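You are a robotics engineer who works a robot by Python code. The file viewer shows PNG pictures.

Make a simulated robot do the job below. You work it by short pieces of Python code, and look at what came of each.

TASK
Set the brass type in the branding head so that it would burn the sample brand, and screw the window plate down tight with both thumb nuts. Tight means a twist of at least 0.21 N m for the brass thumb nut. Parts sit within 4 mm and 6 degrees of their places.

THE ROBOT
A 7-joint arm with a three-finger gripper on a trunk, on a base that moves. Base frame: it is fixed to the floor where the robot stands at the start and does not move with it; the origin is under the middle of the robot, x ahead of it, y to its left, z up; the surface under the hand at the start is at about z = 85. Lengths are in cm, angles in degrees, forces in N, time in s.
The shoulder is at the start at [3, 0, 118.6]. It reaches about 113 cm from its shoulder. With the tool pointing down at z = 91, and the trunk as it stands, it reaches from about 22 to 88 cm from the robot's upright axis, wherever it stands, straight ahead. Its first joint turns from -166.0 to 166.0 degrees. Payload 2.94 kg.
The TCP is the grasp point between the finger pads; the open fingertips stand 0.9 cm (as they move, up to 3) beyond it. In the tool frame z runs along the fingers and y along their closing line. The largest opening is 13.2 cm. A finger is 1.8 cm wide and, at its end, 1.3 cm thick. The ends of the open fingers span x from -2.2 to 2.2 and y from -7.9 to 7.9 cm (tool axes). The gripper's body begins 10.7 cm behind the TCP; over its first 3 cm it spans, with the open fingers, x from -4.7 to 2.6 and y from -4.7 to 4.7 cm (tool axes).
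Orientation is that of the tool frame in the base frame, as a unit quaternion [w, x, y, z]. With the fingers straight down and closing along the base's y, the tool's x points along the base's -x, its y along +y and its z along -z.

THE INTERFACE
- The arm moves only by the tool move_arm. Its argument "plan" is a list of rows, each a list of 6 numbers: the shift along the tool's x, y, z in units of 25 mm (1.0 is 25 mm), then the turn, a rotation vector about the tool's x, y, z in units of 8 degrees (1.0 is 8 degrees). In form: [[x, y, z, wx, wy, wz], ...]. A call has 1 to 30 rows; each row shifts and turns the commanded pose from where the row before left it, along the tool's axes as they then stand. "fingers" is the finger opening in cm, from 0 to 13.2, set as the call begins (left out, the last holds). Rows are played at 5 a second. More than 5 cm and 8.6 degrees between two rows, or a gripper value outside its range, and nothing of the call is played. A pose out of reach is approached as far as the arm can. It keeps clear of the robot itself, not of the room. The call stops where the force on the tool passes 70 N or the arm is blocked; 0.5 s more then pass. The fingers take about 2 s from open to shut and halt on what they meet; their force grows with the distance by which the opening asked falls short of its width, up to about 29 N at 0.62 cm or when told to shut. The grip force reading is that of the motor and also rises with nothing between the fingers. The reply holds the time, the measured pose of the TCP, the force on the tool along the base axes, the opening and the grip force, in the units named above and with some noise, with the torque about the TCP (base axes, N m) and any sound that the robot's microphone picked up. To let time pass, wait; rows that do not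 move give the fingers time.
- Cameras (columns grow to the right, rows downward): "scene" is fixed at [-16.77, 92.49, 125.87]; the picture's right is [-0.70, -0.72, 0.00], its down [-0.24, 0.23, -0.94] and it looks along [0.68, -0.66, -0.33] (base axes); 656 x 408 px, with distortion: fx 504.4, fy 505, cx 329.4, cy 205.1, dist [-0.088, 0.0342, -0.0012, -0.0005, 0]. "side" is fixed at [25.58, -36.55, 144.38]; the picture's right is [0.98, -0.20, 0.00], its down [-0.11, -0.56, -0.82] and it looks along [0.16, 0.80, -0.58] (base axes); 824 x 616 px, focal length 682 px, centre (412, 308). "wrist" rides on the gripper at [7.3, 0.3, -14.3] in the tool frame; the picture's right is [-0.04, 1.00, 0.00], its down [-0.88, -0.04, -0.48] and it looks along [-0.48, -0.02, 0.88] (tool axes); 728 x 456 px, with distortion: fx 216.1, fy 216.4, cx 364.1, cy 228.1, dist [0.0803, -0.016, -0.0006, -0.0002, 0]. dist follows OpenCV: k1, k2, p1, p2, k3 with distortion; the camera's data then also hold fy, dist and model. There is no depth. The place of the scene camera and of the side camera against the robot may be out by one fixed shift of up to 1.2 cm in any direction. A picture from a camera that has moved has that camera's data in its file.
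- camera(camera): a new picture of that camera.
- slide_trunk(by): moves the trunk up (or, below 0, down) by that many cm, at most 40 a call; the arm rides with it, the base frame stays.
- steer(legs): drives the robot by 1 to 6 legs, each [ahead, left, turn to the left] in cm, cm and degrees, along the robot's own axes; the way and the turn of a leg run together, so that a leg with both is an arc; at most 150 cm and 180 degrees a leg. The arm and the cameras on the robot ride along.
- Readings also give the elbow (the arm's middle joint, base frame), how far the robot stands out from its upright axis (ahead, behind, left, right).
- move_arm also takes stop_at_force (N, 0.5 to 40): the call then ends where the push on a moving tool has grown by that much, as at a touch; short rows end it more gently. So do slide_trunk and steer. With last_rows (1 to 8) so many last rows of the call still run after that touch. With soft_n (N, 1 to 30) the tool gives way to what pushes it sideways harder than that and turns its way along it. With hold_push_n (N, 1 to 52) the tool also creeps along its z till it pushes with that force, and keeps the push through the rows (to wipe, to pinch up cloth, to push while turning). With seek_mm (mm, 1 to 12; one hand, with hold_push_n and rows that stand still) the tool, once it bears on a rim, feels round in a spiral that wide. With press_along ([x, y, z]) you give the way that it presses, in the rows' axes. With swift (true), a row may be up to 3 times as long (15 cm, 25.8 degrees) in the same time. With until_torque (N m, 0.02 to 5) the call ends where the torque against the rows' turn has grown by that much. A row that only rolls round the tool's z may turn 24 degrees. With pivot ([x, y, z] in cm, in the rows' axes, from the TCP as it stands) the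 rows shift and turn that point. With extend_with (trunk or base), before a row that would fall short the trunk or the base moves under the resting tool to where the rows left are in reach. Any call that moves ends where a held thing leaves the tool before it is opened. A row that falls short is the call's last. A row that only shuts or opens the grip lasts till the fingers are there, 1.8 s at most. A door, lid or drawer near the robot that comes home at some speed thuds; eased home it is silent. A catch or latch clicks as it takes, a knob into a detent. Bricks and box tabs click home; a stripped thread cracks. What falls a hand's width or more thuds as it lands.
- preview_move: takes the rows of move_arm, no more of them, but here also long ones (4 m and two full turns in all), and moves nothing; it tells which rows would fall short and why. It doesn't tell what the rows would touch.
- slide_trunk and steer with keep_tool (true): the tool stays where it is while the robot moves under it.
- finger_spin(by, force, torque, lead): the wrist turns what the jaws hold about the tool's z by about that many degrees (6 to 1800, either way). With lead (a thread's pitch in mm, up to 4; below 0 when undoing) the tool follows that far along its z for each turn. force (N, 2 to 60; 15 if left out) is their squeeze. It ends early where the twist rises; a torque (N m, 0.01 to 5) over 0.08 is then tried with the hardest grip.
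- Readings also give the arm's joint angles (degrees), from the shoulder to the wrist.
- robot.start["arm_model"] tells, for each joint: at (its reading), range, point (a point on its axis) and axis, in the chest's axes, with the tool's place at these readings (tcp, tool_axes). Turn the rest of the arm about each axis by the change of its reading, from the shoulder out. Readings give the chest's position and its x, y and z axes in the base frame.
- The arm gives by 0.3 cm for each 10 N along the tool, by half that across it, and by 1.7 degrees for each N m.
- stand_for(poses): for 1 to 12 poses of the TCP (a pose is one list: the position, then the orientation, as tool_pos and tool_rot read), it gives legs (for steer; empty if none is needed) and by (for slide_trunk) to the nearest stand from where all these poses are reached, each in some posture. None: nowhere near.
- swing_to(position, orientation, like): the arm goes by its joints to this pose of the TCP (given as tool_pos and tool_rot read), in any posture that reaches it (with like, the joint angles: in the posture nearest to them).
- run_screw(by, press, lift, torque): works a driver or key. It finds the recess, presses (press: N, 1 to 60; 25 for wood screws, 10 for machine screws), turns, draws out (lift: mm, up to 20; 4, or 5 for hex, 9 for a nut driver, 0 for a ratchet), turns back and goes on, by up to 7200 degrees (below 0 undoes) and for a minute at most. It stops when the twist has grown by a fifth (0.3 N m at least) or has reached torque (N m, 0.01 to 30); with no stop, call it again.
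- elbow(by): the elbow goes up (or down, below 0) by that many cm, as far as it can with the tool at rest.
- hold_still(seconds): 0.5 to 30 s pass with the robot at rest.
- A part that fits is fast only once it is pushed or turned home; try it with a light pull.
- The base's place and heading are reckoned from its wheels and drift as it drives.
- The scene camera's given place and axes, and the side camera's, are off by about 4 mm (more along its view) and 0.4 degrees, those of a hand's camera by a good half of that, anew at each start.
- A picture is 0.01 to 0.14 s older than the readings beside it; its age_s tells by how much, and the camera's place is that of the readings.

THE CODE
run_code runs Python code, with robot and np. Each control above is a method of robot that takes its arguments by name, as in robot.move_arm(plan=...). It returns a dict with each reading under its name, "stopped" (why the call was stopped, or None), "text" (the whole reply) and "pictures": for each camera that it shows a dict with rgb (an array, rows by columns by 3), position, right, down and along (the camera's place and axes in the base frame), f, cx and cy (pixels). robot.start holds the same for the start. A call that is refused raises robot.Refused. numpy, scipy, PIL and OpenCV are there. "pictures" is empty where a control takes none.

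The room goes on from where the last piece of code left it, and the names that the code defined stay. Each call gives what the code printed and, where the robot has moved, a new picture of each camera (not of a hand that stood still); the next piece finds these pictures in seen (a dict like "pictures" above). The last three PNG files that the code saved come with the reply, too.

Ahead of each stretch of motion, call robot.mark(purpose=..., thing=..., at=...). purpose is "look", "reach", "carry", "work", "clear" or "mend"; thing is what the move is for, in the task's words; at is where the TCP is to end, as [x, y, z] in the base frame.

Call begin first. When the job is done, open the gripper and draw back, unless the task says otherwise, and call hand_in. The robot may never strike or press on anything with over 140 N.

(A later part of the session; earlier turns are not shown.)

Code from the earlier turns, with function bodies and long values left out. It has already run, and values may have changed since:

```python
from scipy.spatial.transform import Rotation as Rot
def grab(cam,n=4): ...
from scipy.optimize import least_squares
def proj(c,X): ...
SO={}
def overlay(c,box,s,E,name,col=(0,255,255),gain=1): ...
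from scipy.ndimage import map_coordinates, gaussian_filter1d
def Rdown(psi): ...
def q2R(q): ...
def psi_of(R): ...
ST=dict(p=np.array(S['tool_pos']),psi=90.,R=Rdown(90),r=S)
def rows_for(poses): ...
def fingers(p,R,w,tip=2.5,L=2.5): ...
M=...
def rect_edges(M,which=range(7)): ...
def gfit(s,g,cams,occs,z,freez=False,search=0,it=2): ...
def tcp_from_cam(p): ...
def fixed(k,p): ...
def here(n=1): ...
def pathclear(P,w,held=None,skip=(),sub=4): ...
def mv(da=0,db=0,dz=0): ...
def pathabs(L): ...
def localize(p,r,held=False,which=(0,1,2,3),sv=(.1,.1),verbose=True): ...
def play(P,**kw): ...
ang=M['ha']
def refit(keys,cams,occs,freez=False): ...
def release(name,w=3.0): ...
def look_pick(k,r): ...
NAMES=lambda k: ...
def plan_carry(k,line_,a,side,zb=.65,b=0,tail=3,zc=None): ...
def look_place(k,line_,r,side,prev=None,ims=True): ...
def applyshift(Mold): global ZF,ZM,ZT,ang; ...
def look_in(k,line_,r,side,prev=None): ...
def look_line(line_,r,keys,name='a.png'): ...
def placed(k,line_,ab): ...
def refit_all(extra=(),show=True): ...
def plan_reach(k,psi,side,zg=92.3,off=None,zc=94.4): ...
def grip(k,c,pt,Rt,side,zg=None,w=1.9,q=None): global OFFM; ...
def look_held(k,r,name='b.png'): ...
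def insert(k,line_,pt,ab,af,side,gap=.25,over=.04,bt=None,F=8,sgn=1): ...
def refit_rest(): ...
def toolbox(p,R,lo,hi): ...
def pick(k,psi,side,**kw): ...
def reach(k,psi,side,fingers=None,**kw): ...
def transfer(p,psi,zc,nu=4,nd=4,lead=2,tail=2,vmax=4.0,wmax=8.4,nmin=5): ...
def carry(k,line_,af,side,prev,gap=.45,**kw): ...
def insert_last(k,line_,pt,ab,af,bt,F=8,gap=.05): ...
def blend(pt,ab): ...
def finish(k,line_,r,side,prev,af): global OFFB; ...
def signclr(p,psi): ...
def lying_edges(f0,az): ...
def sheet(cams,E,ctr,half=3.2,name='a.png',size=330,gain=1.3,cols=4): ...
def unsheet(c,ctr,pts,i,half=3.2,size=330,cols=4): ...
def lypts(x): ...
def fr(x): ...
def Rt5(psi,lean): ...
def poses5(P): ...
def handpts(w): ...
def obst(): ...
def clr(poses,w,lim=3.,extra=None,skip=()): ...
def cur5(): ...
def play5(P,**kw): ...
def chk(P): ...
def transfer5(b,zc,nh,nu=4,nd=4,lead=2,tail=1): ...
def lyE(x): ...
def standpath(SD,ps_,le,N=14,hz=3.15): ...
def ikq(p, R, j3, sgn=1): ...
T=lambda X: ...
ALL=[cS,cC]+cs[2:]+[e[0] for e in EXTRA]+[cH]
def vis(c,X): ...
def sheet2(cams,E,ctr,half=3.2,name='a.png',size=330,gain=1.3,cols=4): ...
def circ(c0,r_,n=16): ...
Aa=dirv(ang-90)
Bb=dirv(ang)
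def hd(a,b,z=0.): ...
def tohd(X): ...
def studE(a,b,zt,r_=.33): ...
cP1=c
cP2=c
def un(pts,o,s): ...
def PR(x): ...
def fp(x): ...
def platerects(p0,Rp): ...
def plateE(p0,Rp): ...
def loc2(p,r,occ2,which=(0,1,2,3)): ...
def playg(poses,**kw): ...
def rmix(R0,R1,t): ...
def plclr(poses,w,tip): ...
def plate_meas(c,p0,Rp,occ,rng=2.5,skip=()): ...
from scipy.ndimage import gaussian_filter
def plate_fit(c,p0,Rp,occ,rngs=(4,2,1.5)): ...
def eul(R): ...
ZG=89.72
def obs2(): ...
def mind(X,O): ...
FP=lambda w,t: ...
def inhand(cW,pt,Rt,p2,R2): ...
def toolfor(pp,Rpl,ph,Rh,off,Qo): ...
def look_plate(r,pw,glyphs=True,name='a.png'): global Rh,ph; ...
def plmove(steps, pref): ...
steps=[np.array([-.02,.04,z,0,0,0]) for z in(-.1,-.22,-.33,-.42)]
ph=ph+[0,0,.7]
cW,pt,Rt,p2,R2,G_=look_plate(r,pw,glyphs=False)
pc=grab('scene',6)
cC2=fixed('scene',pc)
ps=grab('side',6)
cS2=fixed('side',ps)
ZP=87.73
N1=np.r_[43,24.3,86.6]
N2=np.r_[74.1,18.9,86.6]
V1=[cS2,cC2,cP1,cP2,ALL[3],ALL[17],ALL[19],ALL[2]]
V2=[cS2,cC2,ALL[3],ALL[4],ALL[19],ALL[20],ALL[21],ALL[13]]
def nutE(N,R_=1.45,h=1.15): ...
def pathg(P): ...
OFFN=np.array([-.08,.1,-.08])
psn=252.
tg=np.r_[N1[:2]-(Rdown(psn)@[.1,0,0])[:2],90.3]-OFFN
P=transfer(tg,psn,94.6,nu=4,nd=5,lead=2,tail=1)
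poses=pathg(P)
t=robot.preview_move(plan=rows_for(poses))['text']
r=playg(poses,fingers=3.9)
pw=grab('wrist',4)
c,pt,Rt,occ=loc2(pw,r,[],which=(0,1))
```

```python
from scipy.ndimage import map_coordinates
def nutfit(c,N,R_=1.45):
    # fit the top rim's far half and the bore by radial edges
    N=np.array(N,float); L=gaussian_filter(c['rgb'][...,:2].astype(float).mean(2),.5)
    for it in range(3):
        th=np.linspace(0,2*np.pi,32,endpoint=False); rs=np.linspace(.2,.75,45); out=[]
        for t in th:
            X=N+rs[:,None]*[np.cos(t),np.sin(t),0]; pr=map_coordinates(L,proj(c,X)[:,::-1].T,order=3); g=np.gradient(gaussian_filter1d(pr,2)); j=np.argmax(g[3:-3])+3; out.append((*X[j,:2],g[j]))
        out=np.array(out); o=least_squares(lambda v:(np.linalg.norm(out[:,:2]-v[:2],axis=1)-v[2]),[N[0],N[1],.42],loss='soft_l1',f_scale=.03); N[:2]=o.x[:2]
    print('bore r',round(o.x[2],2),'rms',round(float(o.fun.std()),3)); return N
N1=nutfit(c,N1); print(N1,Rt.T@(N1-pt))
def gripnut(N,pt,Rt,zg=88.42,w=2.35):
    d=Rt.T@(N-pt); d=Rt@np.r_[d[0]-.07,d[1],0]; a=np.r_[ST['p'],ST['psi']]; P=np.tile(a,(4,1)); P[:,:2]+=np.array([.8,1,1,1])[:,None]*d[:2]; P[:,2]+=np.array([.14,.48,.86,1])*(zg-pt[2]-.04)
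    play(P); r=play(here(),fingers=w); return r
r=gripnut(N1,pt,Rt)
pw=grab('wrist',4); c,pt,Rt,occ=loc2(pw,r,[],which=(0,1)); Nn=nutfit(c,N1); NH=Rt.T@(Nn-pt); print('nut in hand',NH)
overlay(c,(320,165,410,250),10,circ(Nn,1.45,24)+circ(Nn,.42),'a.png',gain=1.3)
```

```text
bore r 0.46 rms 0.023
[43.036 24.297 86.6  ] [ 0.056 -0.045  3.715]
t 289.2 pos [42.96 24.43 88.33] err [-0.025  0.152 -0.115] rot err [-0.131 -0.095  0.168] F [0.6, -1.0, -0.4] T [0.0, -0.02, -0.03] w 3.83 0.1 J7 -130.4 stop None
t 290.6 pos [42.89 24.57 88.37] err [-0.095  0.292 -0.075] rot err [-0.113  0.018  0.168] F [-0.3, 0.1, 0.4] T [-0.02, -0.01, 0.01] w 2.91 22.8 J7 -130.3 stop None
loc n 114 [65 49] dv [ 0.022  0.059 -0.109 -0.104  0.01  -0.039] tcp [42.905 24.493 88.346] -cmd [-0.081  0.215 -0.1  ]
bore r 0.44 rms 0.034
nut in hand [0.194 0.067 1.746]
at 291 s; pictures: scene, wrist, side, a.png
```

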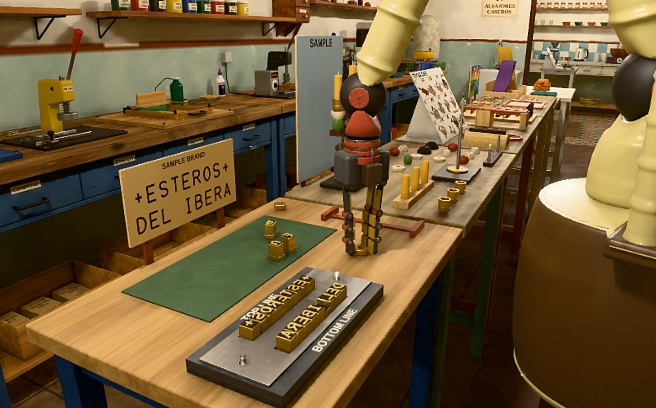

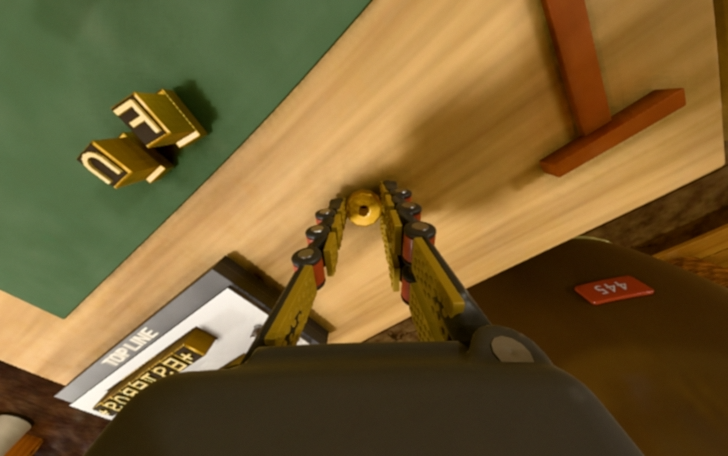

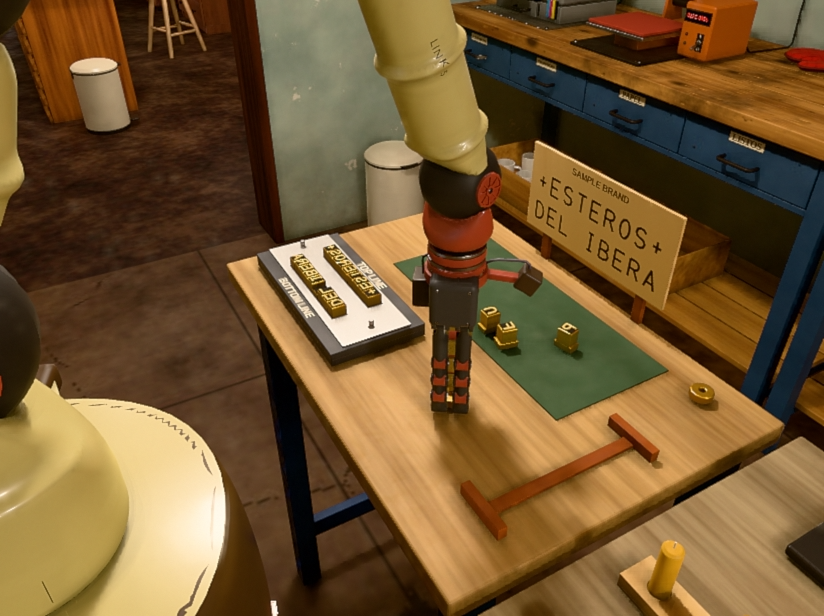

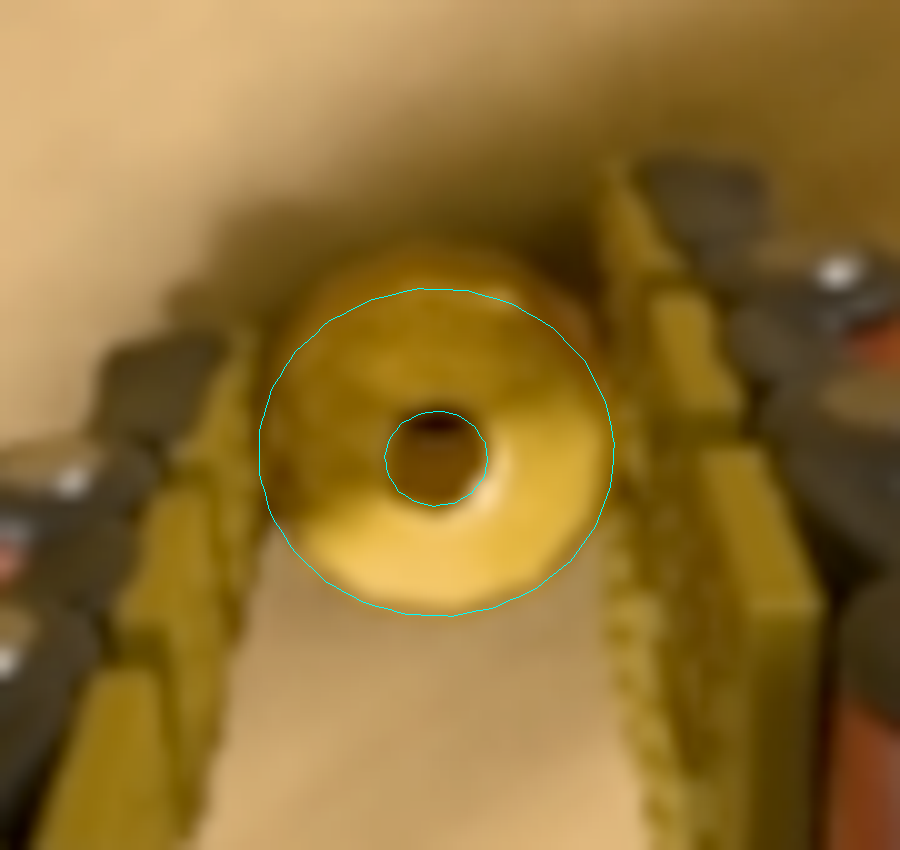

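```python
S1=hd(12.63,0,89.0); psn=ang+270
OFFS=np.array([-.05,.17,-.1])
tg=np.r_[S1[:2]-(Rdown(psn)@np.r_[NH[:2],0])[:2],89.0+.5+1.45+NH[2]]-OFFS
P=transfer(tg,psn,93.5,nu=5,nd=3,lead=2,tail=2,vmax=3.2); print(np.round(P,1).tolist())
t=robot.preview_move(plan=rows_for([(q[:3],Rdown(q[3])) for q in P]))['text']; print(t); assert t.startswith('every row')
robot.mark(purpose='carry',thing='brass thumb nut (near one)',at=[float(tg[0]),float(tg[1]),92.1])
r=play(P)
def look_nut(r,S,name='a.png',gl=('+b','Ec','D','Ed')):
    global NH
    pw=grab('wrist',5); p_,R_=tcp_from_cam(pw)
    c,pt,Rt,occ=loc2(pw,r,[(p_,R_,(-1.7,-1.7,1.4),(1.9,1.7,3.4))],which=(0,1)); Nn=nutfit(c,pt+Rt@NH); nh=Rt.T@(Nn-pt)
    dg=[]
    for j in gl:
        q=dict(SO[j]); sc=gfit(q,j[0],[c],[occ[:8]],ZG,search=.15)
        if sc: dg.append((j,sc[0],*np.round(tohd(q['p'])[:2],2).tolist()))
    print(dg); print('nut in hand',nh,'nut a,b,top',tohd(Nn),'stud',tohd(S),'tilt',np.degrees(Rot.from_matrix(Rt@Rdown(psi_of(Rt)).T).as_rotvec()))
    overlay(c,(290,140,440,270),7,circ(Nn,1.45,24)+circ(Nn,.42)+circ(S,.38)+circ(S*[1,1,0]+[0,0,ZP],.42)+rect_edges(M,[1,4]),name,gain=1.3)
    return c,pt,Rt,Nn
c,pt,Rt,Nn=look_nut(r,S1)
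ps=grab('side',6); cS2=fixed('side',ps); overlay(cS2,(345,280,400,340),16,circ(Nn,1.45,24)+circ(Nn-[0,0,1.45],.9)+circ(S1,.38),'b.png',gain=1.3)
pc=grab('scene',6); cC2=fixed('scene',pc); overlay(cC2,(310,240,365,295),16,circ(Nn,1.45,24)+circ(Nn-[0,0,1.45],.9)+circ(S1,.38),'c.png',gain=1.3)
```

```text
[[43.0, 24.3, 88.8, 252.0], [43.0, 24.3, 90.2, 252.0], [42.6, 24.9, 91.8, 253.6], [41.3, 27.3, 93.1, 259.7], [39.8, 30.0, 93.5, 266.6], [38.3, 32.7, 93.5, 273.5], [36.7, 35.3, 93.5, 280.4], [35.4, 37.7, 93.5, 286.5], [35.0, 38.3, 93.4, 288.1], [35.0, 38.3, 92.9, 288.1], [35.0, 38.3, 92.8, 288.1]]
every row is in reach
t 293.3 pos [34.93 38.59 92.79] err [-0.119  0.244 -0.006] rot err [-0.095 -0.131  0.306] F [0.3, 0.2, -1.4] T [0.02, 0.03, 0.01] w 2.91 22.4 J7 -147.8 stop None
loc n 124 [41 83] dv [ 0.    -0.15  -0.079 -0.027 -0.006  0.026] tcp [34.827 38.299 92.731] -cmd [-0.221 -0.047 -0.065]
bore r 0.44 rms 0.03
[('+b', 0.97, 7.5, 2.76), ('Ec', 0.98, 5.71, 2.76), ('Ed', 0.98, 5.7, -2.83)]
nut in hand [0.249 0.084 1.746] nut a,b,top [12.8   -0.173 90.986] stud [12.63 -0.   89.  ] tilt [-0.011 -0.082  0.   ]
at 293 s; pictures: scene, wrist, side, a.png, b.png, c.png
```

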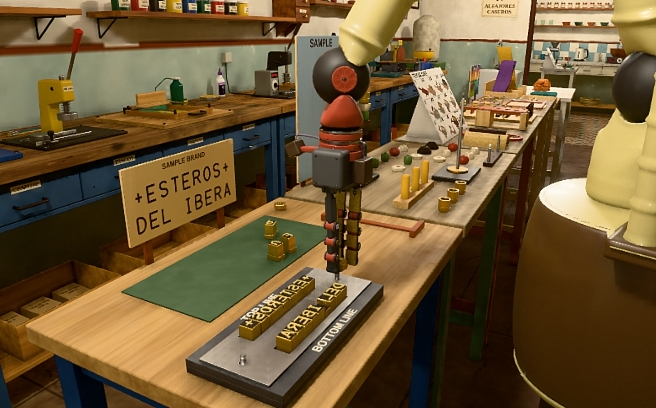

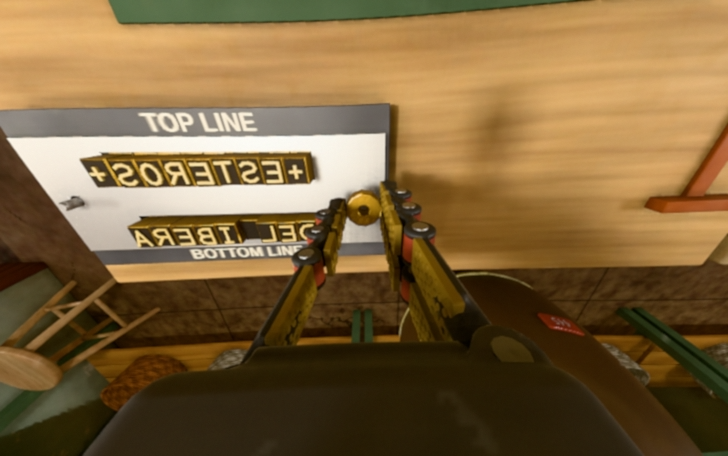

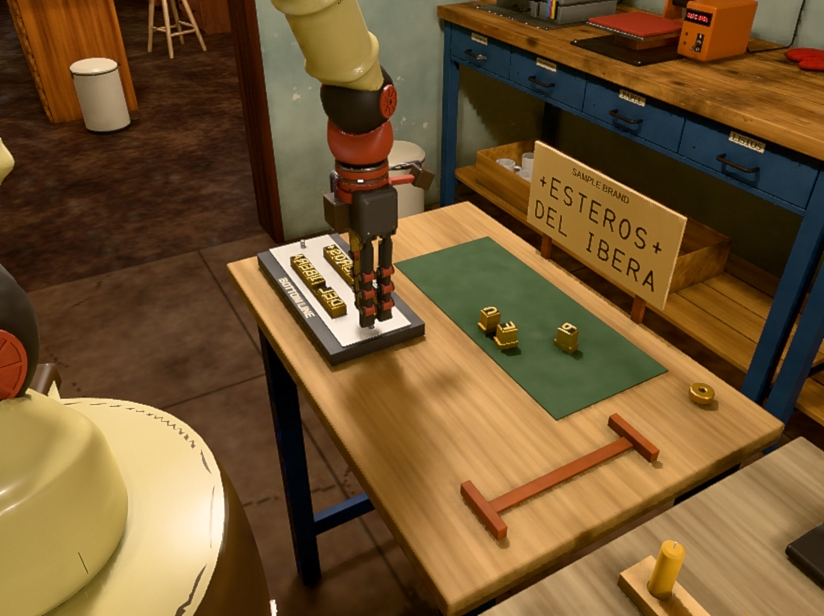

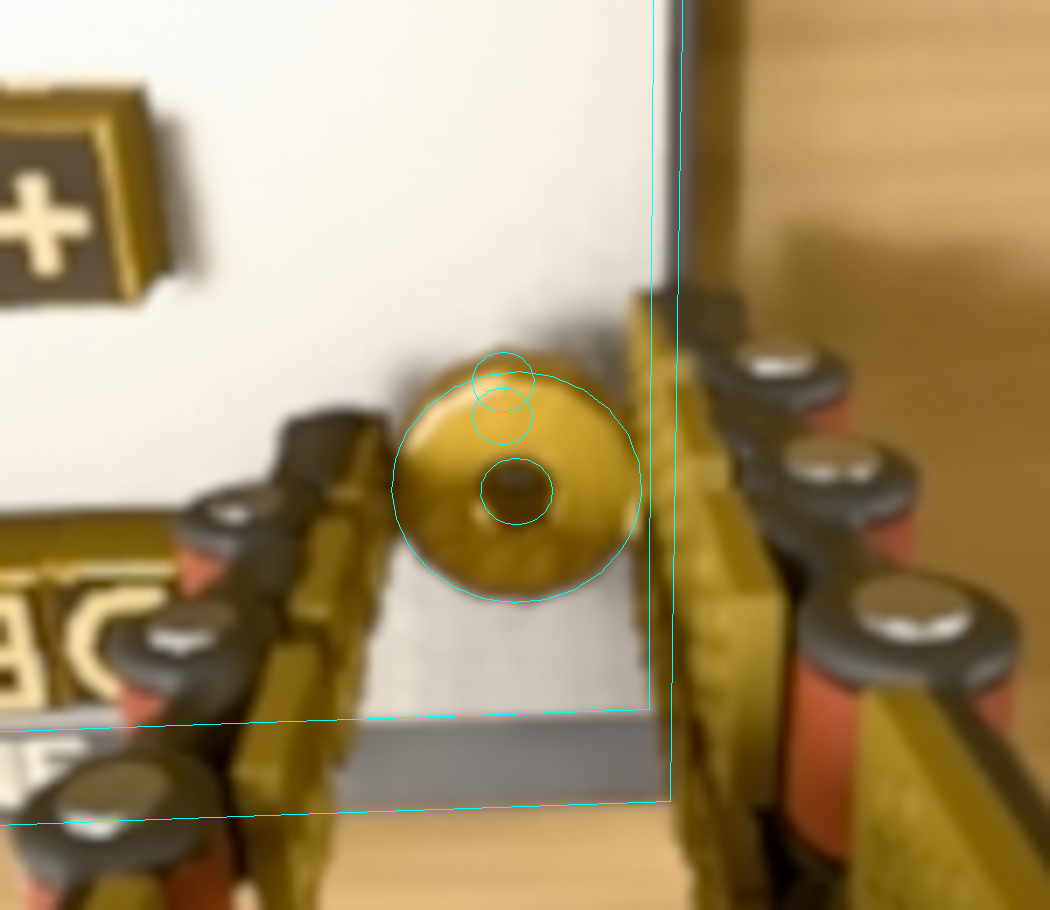

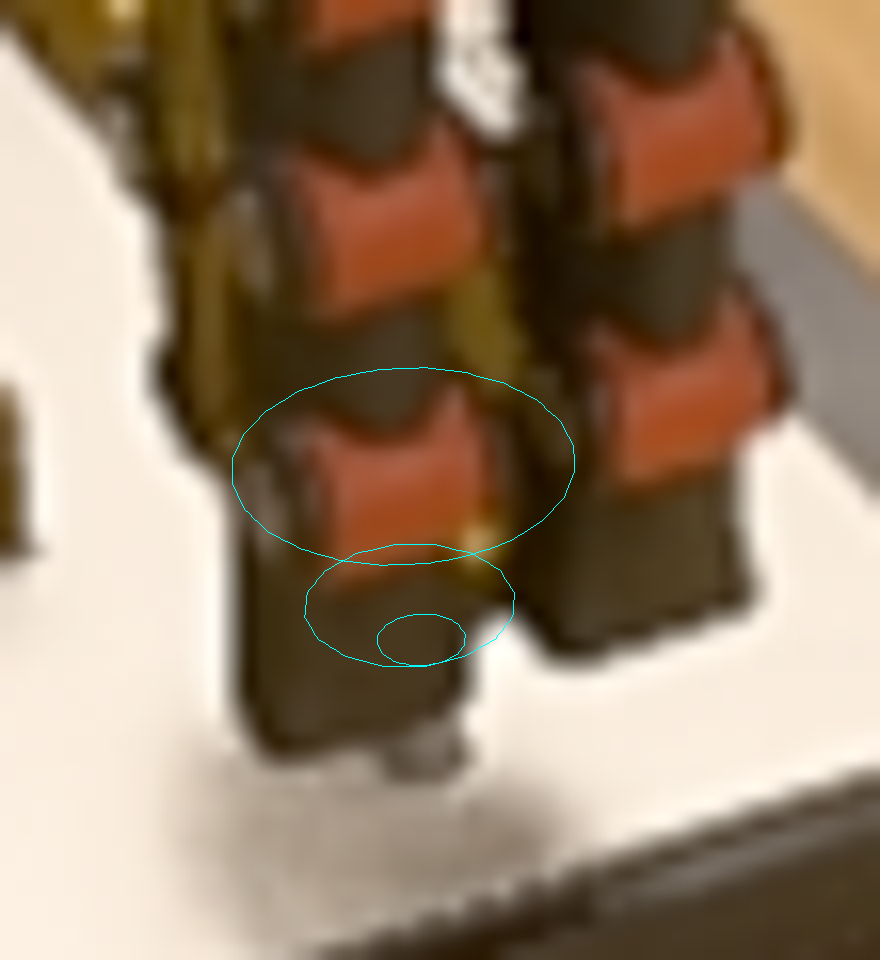

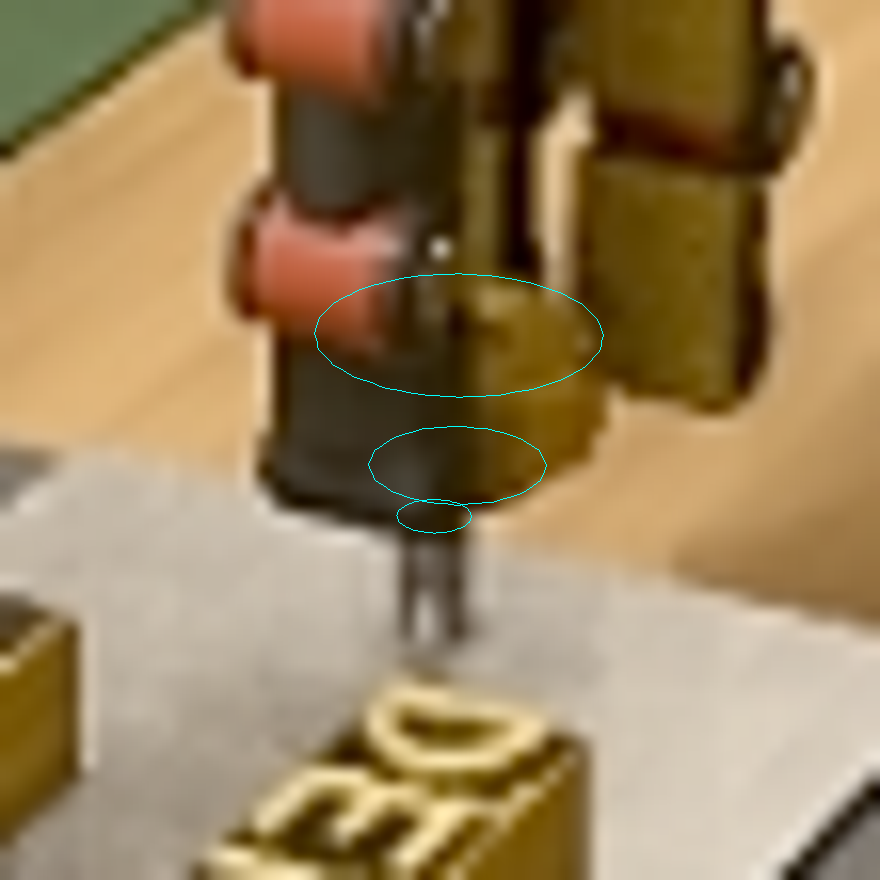

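```python
L=[(.015,.12,-.1),(.02,.17,-.28),(.02,.17,-.45),(.02,.17,-.6),(.02,.17,-.75),(.02,.17,-.9),(.02,.17,-1.05),(.02,.17,-1.2)]
z0=ST['p'][2]; OFFR=np.array(r['tool_pos'])-ST['p']
r=playg([(q[:3],Rdown(q[3])) for q in pathabs(L)],stop_at_force=3); ST['psi']=psn; print('went down',z0-ST['p'][2]); print(r['text'][-300:])
c,pt,Rt,Nn=look_nut(r,S1)
pc=grab('scene',6); cC2=fixed('scene',pc); overlay(cC2,(310,240,365,295),16,[],'c.png',gain=1.3)
```

```text
t on row -1.2
t 295.2 pos [35.03 38.69 92.07] err [-0.187  0.31  -0.006] rot err [-0.095 -0.131  0.193] F [-0.2, 0.3, -1.3] T [0.03, 0.02, -0.02] w 2.91 22.4 J7 -148.0 stop stopped in row 7: the force on the tool changed by as much as was asked; the commanded pose now lies on the row's line, as far along as the tool got
went down 0.7200000000000131
]
stands out: [44.5, 27.0, 45.2, 27.0]
chest position: [0.43, 0.43, 118.68]
chest axes: [[1.0, 0.0, -0.003], [0.0, 1.0, -0.0041], [0.003, 0.0041, 1.0]]
stopped in row 7: the force on the tool changed by as much as was asked; the commanded pose now lies on the row's line, as far along as the tool got
loc n 123 [42 81] dv [-0.046 -0.168 -0.116 -0.054  0.033 -0.032] tcp [35.029 38.414 92.016] -cmd [-0.188  0.035 -0.06 ]
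bore r 0.44 rms 0.028
[('+b', 0.98, 7.45, 2.75), ('Ec', 0.97, 5.67, 2.76)]
nut in hand [0.243 0.086 1.746] nut a,b,top [12.755  0.05  90.27 ] stud [12.63 -0.   89.  ] tilt [-0.018 -0.158  0.   ]
at 295 s; pictures: scene, wrist, side, a.png, c.png
```

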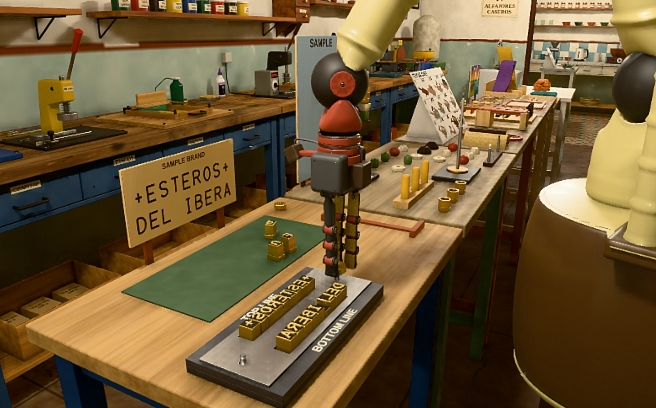

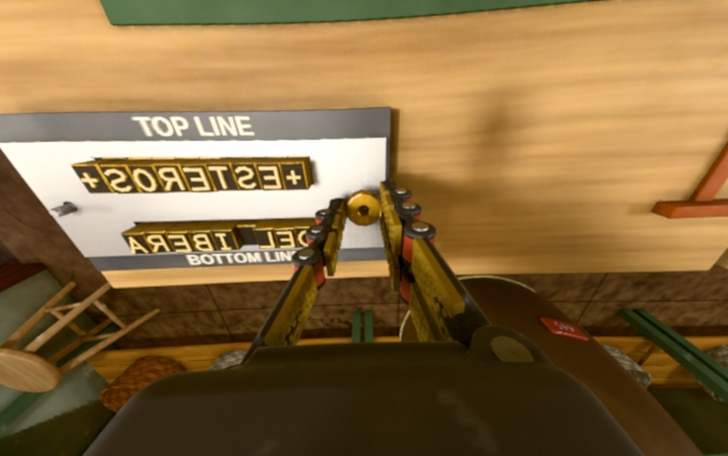

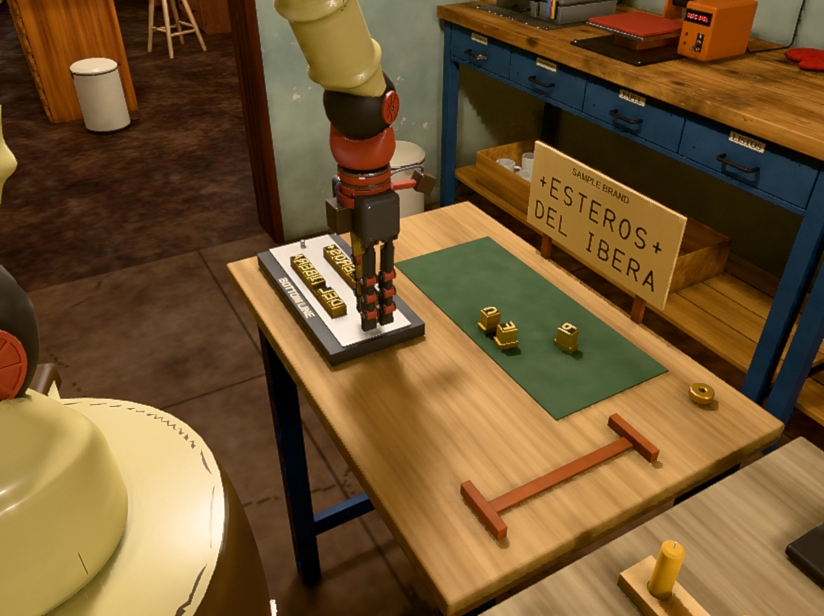

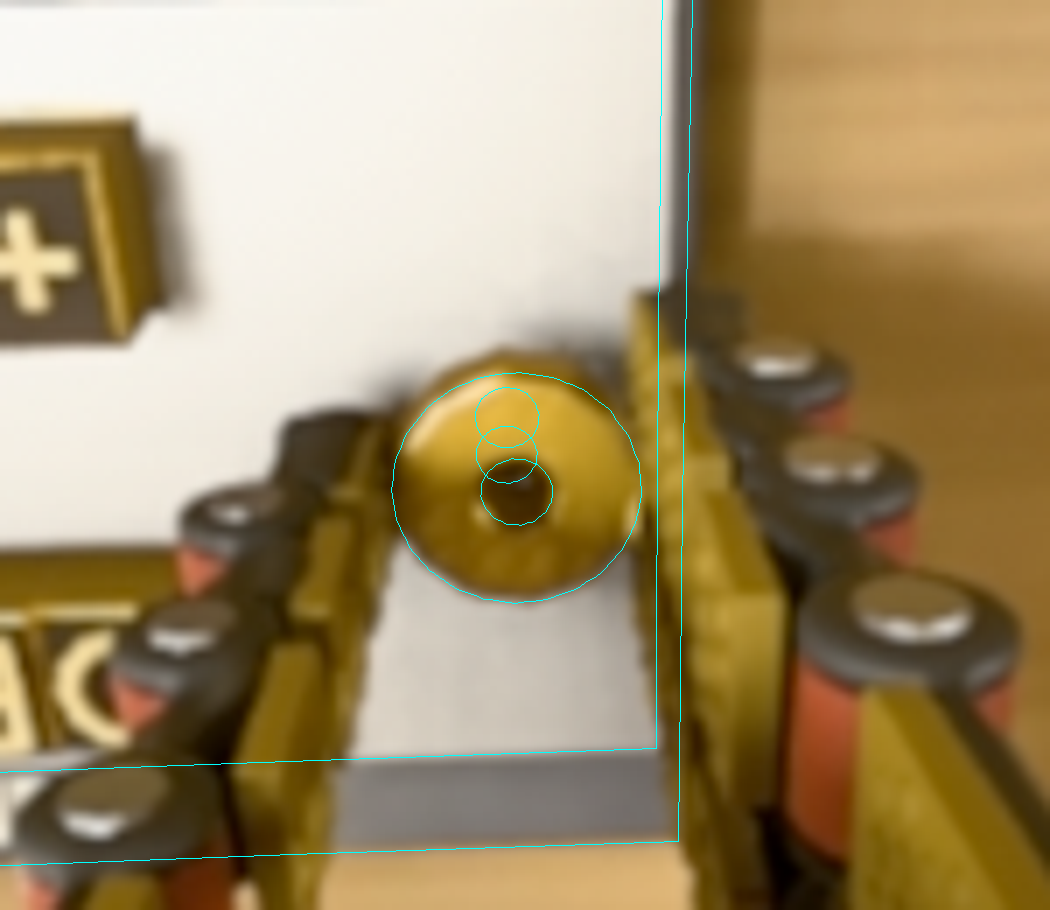

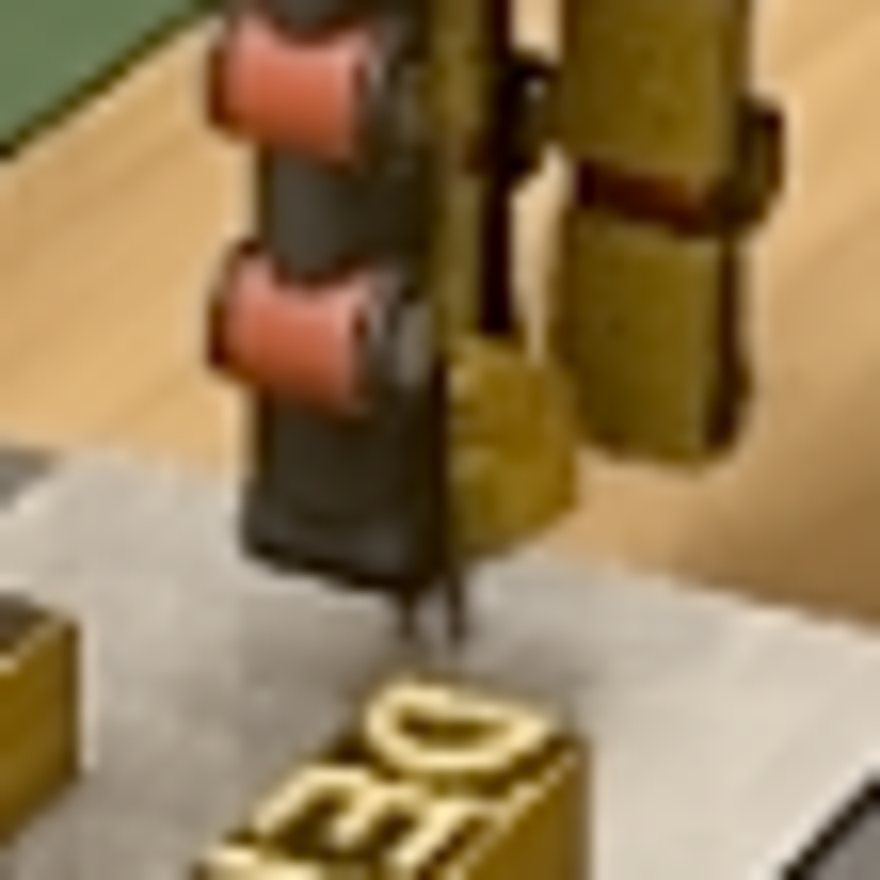

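```python
robot.mark(purpose='work',thing='brass thumb nut (near one), start the thread',at=[float(ST['p'][0]),float(ST['p'][1]),91.8])
turn=np.r_[0,0,5,11,[18]*15,10,4]; print(turn.sum())
def roll_rows(turn): return [[0,0,0,0,0,float(t)/8] for t in turn]
try:
    r=robot.move_arm(plan=roll_rows(turn),hold_push_n=4,until_torque=.12,pivot=[.13,.06,0])
    print(r['text'])
except robot.Refused as e: print('refused',e)
```

```text
300
time_s: 299.8
tool_pos: [35.17, 38.55, 91.48]
tool_rot: [-0.002, 0.777, 0.63, 0.003]
contact_force: [-4.6, 6.3, 2.0]
ft_torque: [0.2, 0.18, 0.0]
gripper_width: 2.87
gripper_force: 21.8
joint angles: [-49.9, 16.5, 30.4, 103.6, 0.6, 29.0, 151.3]
elbow: [19.54, 19.5, 152.59]
joints allow a turn about the tool's z of: [20.0, -320.0]
trunk travel left (down, up): [-25.2, 28.8]
robot x, y, heading: [0.19, -0.38, -0.1]
stands out: [41.7, 27.0, 48.0, 27.0]
chest position: [0.21, 0.64, 118.65]
chest axes: [[1.0, 0.0, -0.0022], [0.0, 1.0, -0.0048], [0.0022, 0.0048, 1.0]]
at 300 s; pictures: scene, wrist, side
```

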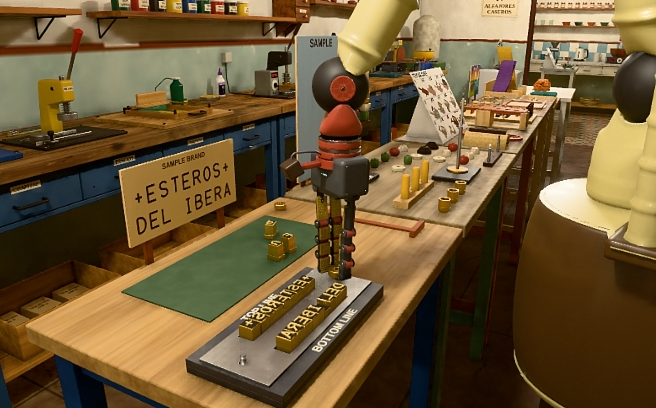

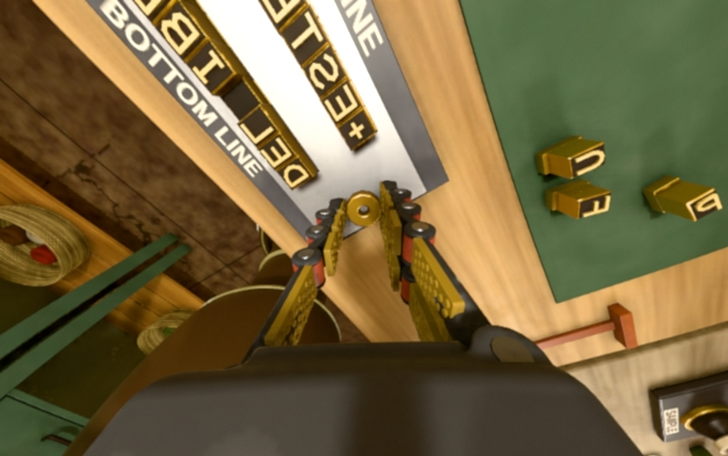

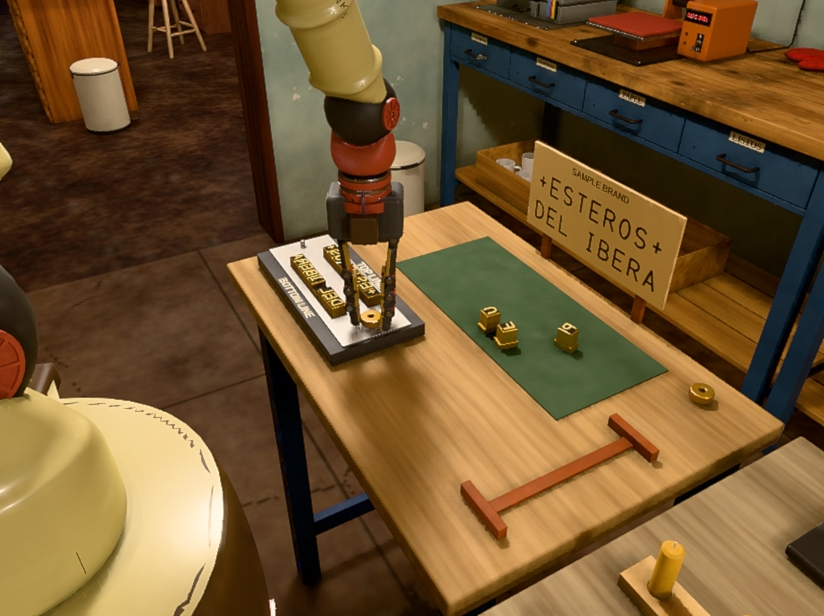

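```python
def sync(r,psi=None):
    R=q2R(r['tool_rot']); ps_=psi_of(R); ST.update(psi=ps_,R=Rdown(ps_),r=r); ST['p']=np.array(r['tool_pos'],float)-OFFR
sync(r)
c,pt,Rt,Nn=look_nut(r,S1)
ps=grab('side',8); cS2=fixed('side',ps); pc=grab('scene',8); cC2=fixed('scene',pc)
def zladder(S,zs): return sum([circ(np.r_[S[:2],z],1.45,24) for z in zs],[])
overlay(cS2,(345,295,400,345),18,zladder(S1,[Nn[2]])+circ(np.r_[S1[:2],Nn[2]],.42),'b.png',gain=1.2); overlay(cC2,(310,245,365,295),18,zladder(S1,[Nn[2]]),'c.png',gain=1.3)
```

```text
loc n 112 [66 46] dv [ 0.014  0.    -0.072  0.09   0.085  0.133] tcp [35.08  38.436 91.426] -cmd [-0.209  0.13  -0.06 ]
bore r 0.46 rms 0.04
[('+b', 0.99, 7.3, 2.76), ('Ec', 0.98, 5.52, 2.77), ('D', 0.98, 7.31, -2.76), ('Ed', 0.97, 5.51, -2.82)]
nut in hand [0.256 0.111 1.746] nut a,b,top [12.484  0.082 89.681] stud [12.63 -0.   89.  ] tilt [ 0.459  0.135 -0.001]
at 300 s; pictures: a.png, b.png, c.png
```

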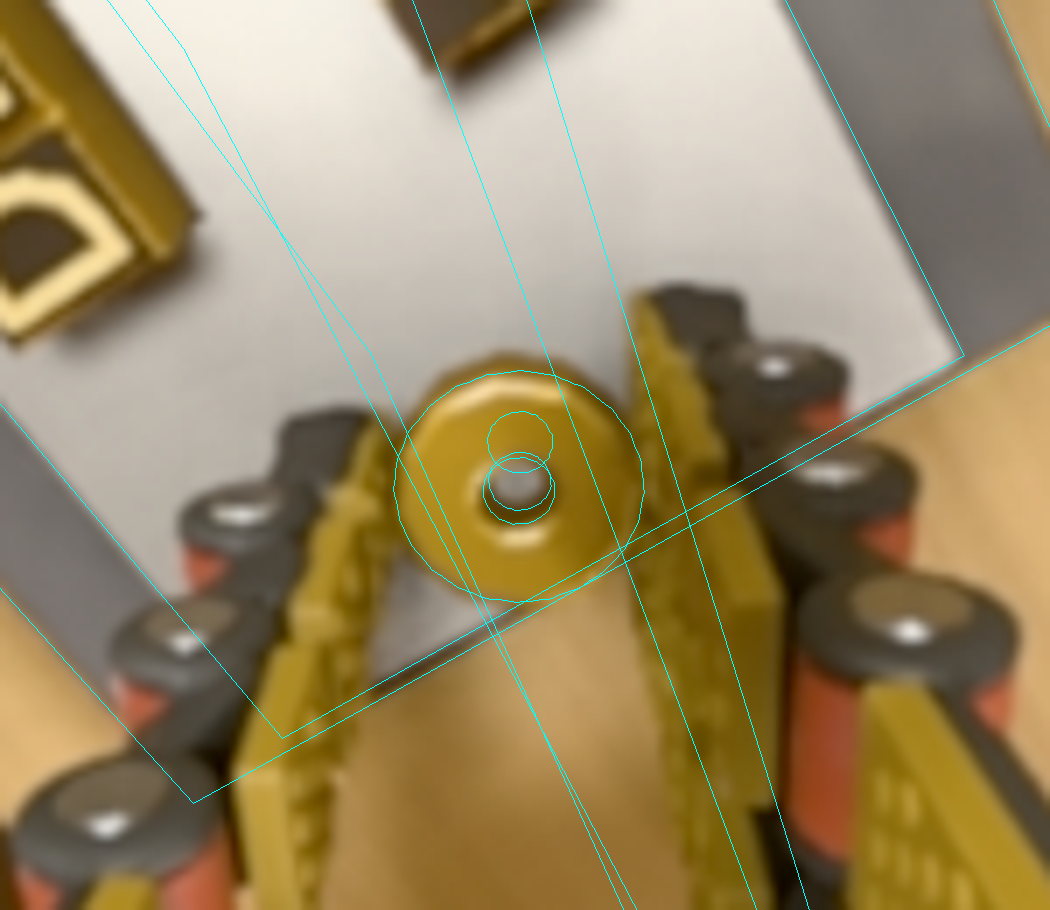

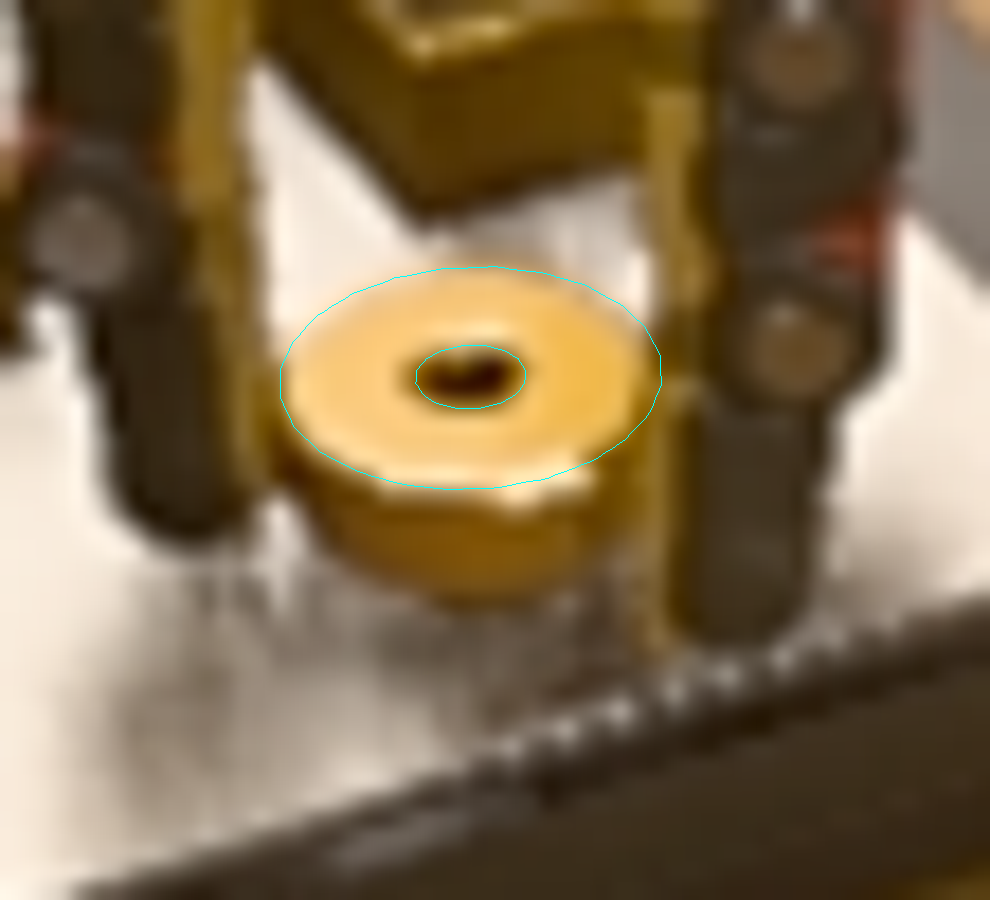

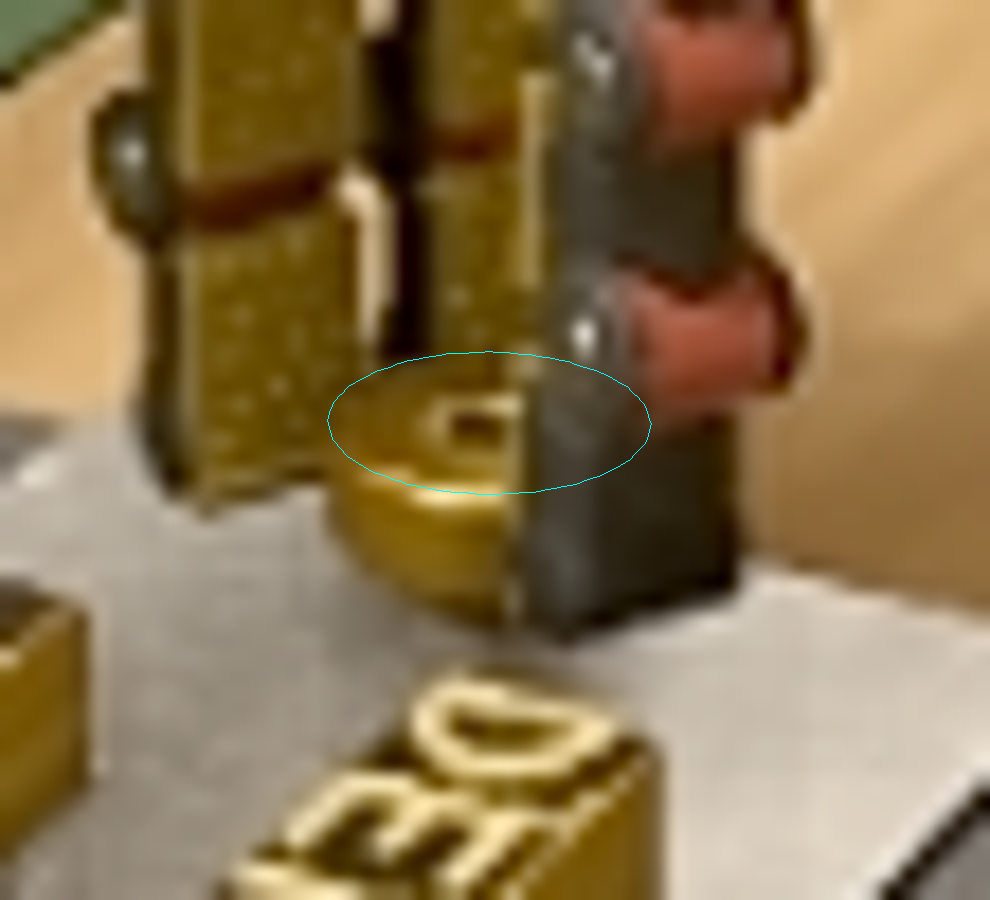

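```python
dsh=ST['R'].T@(-.17*Aa+.08*Bb+[0,0,.06])/2.5
rows=[[0]*6,[0]*6,[float(x) for x in dsh]+[0,0,0]]+roll_rows([-10,-22,-24,-24,-24,-24,-16,-6])
r=robot.move_arm(plan=rows,fingers=3.7); print(r['tool_pos'],r['contact_force'],r['joint angles'][6],r['gripper_width'],r['stopped'])
sync(r); NH=np.array([.1,.06,1.82])
c,pt,Rt,Nn=look_nut(r,S1)
```

```text
[35.36, 38.53, 91.35] [0.0, 0.3, 0.5] 1.6 3.72 None
loc n 134 [70 64] dv [ 0.052  0.067 -0.056  0.048  0.059  0.164] tcp [35.364 38.54  91.361] -cmd [-0.115  0.254  0.005]
bore r 0.5 rms 0.029
[('Ed', 0.97, 5.5, -2.84)]
nut in hand [0.143 0.167 1.82 ] nut a,b,top [12.581 -0.048 89.541] stud [12.63 -0.   89.  ] tilt [0.004 0.042 0.   ]
at 304 s; pictures: scene, wrist, side, a.png
```

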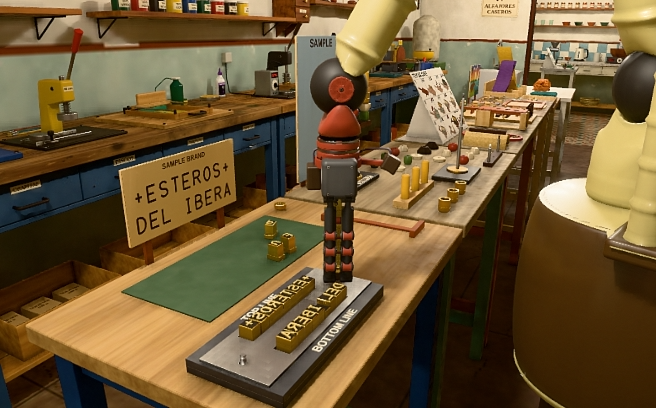

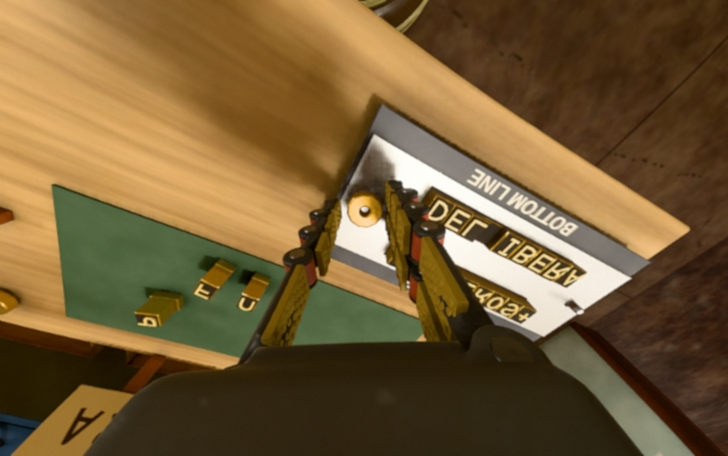

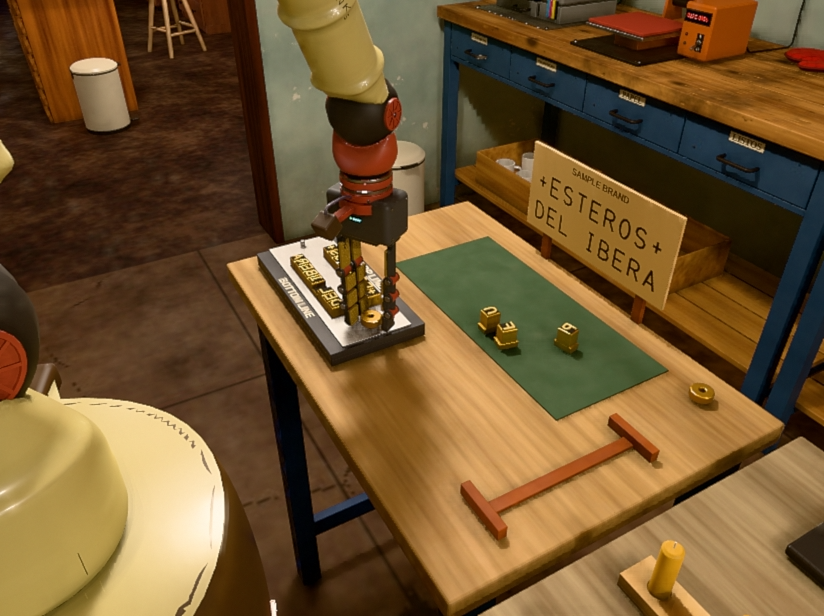

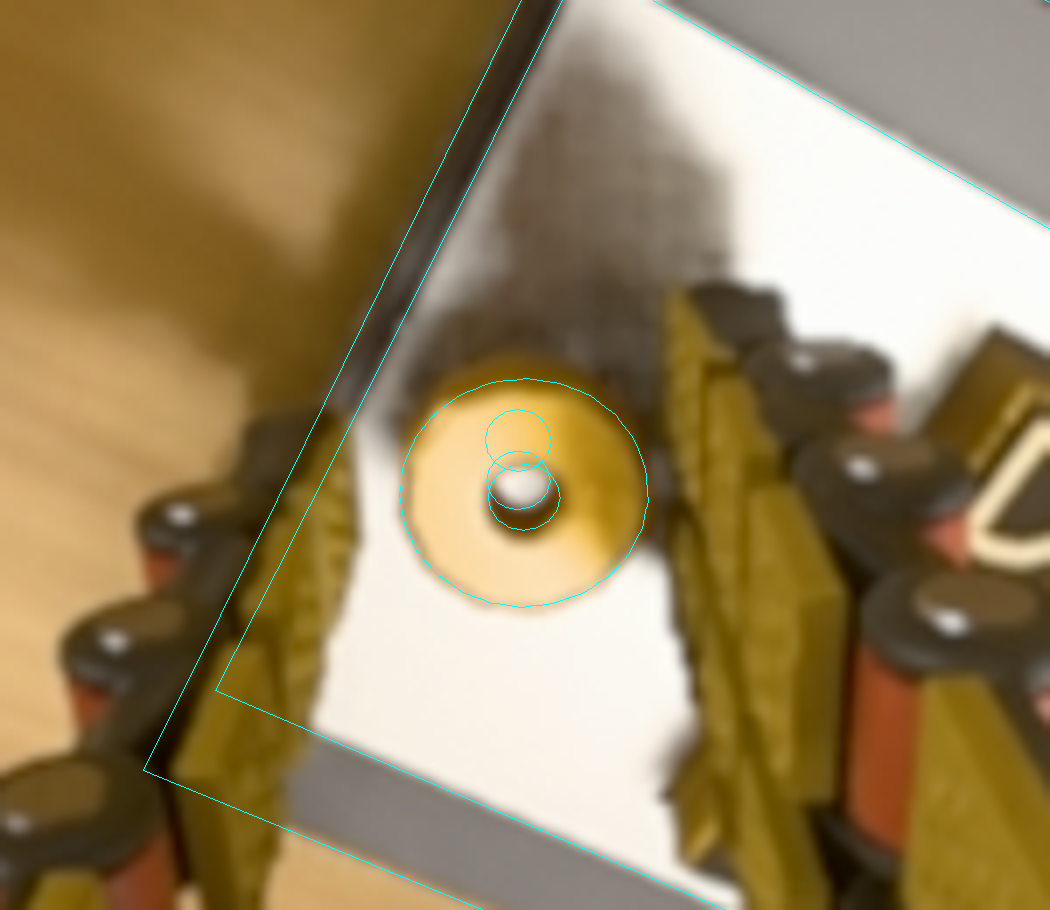

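```python
robot.mark(purpose='work',thing='brass thumb nut (near one), run it down',at=[float(ST['p'][0]),float(ST['p'][1]),90.9])
r=robot.move_arm(plan=[[.07/2.5,.09/2.5,-.05/2.5,0,0,0]]+[[0]*6],fingers=2.55); print(r['tool_pos'],r['contact_force'],r['gripper_width'],r['gripper_force'])
r=robot.finger_spin(by=360,force=15,torque=.3,lead=1.5); print(r['text'])
sync(r)
def nutz(S,zs=np.arange(88.9,90.3,.02)):
    ps=grab('side',8); cS_=fixed('side',ps); pc=grab('scene',8); cC_=fixed('scene',pc); return cS_,cC_
c,pt,Rt,Nn=look_nut(r,S1)
cS2,cC2=nutz(S1); S1b=hd(12.56,0,89.)
overlay(cS2,(345,295,400,345),18,circ(np.r_[S1b[:2],89.62],1.45,24),'b.png',gain=1.2); overlay(cC2,(310,245,365,295),18,circ(np.r_[S1b[:2],89.62],1.45,24),'c.png',gain=1.3)
```

```text
[35.2, 38.46, 91.46] [0.7, 0.2, -0.6] 2.93 9.6
time_s: 331.7
tool_pos: [35.22, 38.63, 91.31]
tool_rot: [0.003, -0.407, 0.913, -0.002]
contact_force: [0.7, -0.1, 1.0]
mean force: [-0.04, 0.41, -0.38]
ft_torque: [0.02, -0.02, -0.01]
gripper_width: 4.4
gripper_force: 0.0
joint angles: [-50.2, 14.6, 34.2, 101.0, -0.6, 29.7, 2.6]
elbow: [18.99, 19.52, 152.06]
trunk travel left (down, up): [-25.2, 28.8]
robot x, y, heading: [0.19, -0.38, -0.1]
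stands out: [41.6, 27.0, 45.2, 27.0]
chest position: [0.42, 0.45, 118.73]
chest axes: [[1.0, 0.0, -0.003], [0.0, 1.0, -0.004], [0.003, 0.004, 1.0]]
fingers rolled: 360.0
strokes: 4
loc n 132 [68 64] dv [ 0.104  0.049 -0.025  0.062  0.049  0.176] tcp [35.241 38.559 91.265] -cmd [-0.098  0.174 -0.051]
bore r 0.49 rms 0.023
[]
nut in hand [0.094 0.092 1.82 ] nut a,b,top [12.57  -0.067 89.444] stud [12.63 -0.   89.  ] tilt [-0.065 -0.398  0.001]
at 332 s; pictures: scene, wrist, side, a.png, b.png, c.png
```

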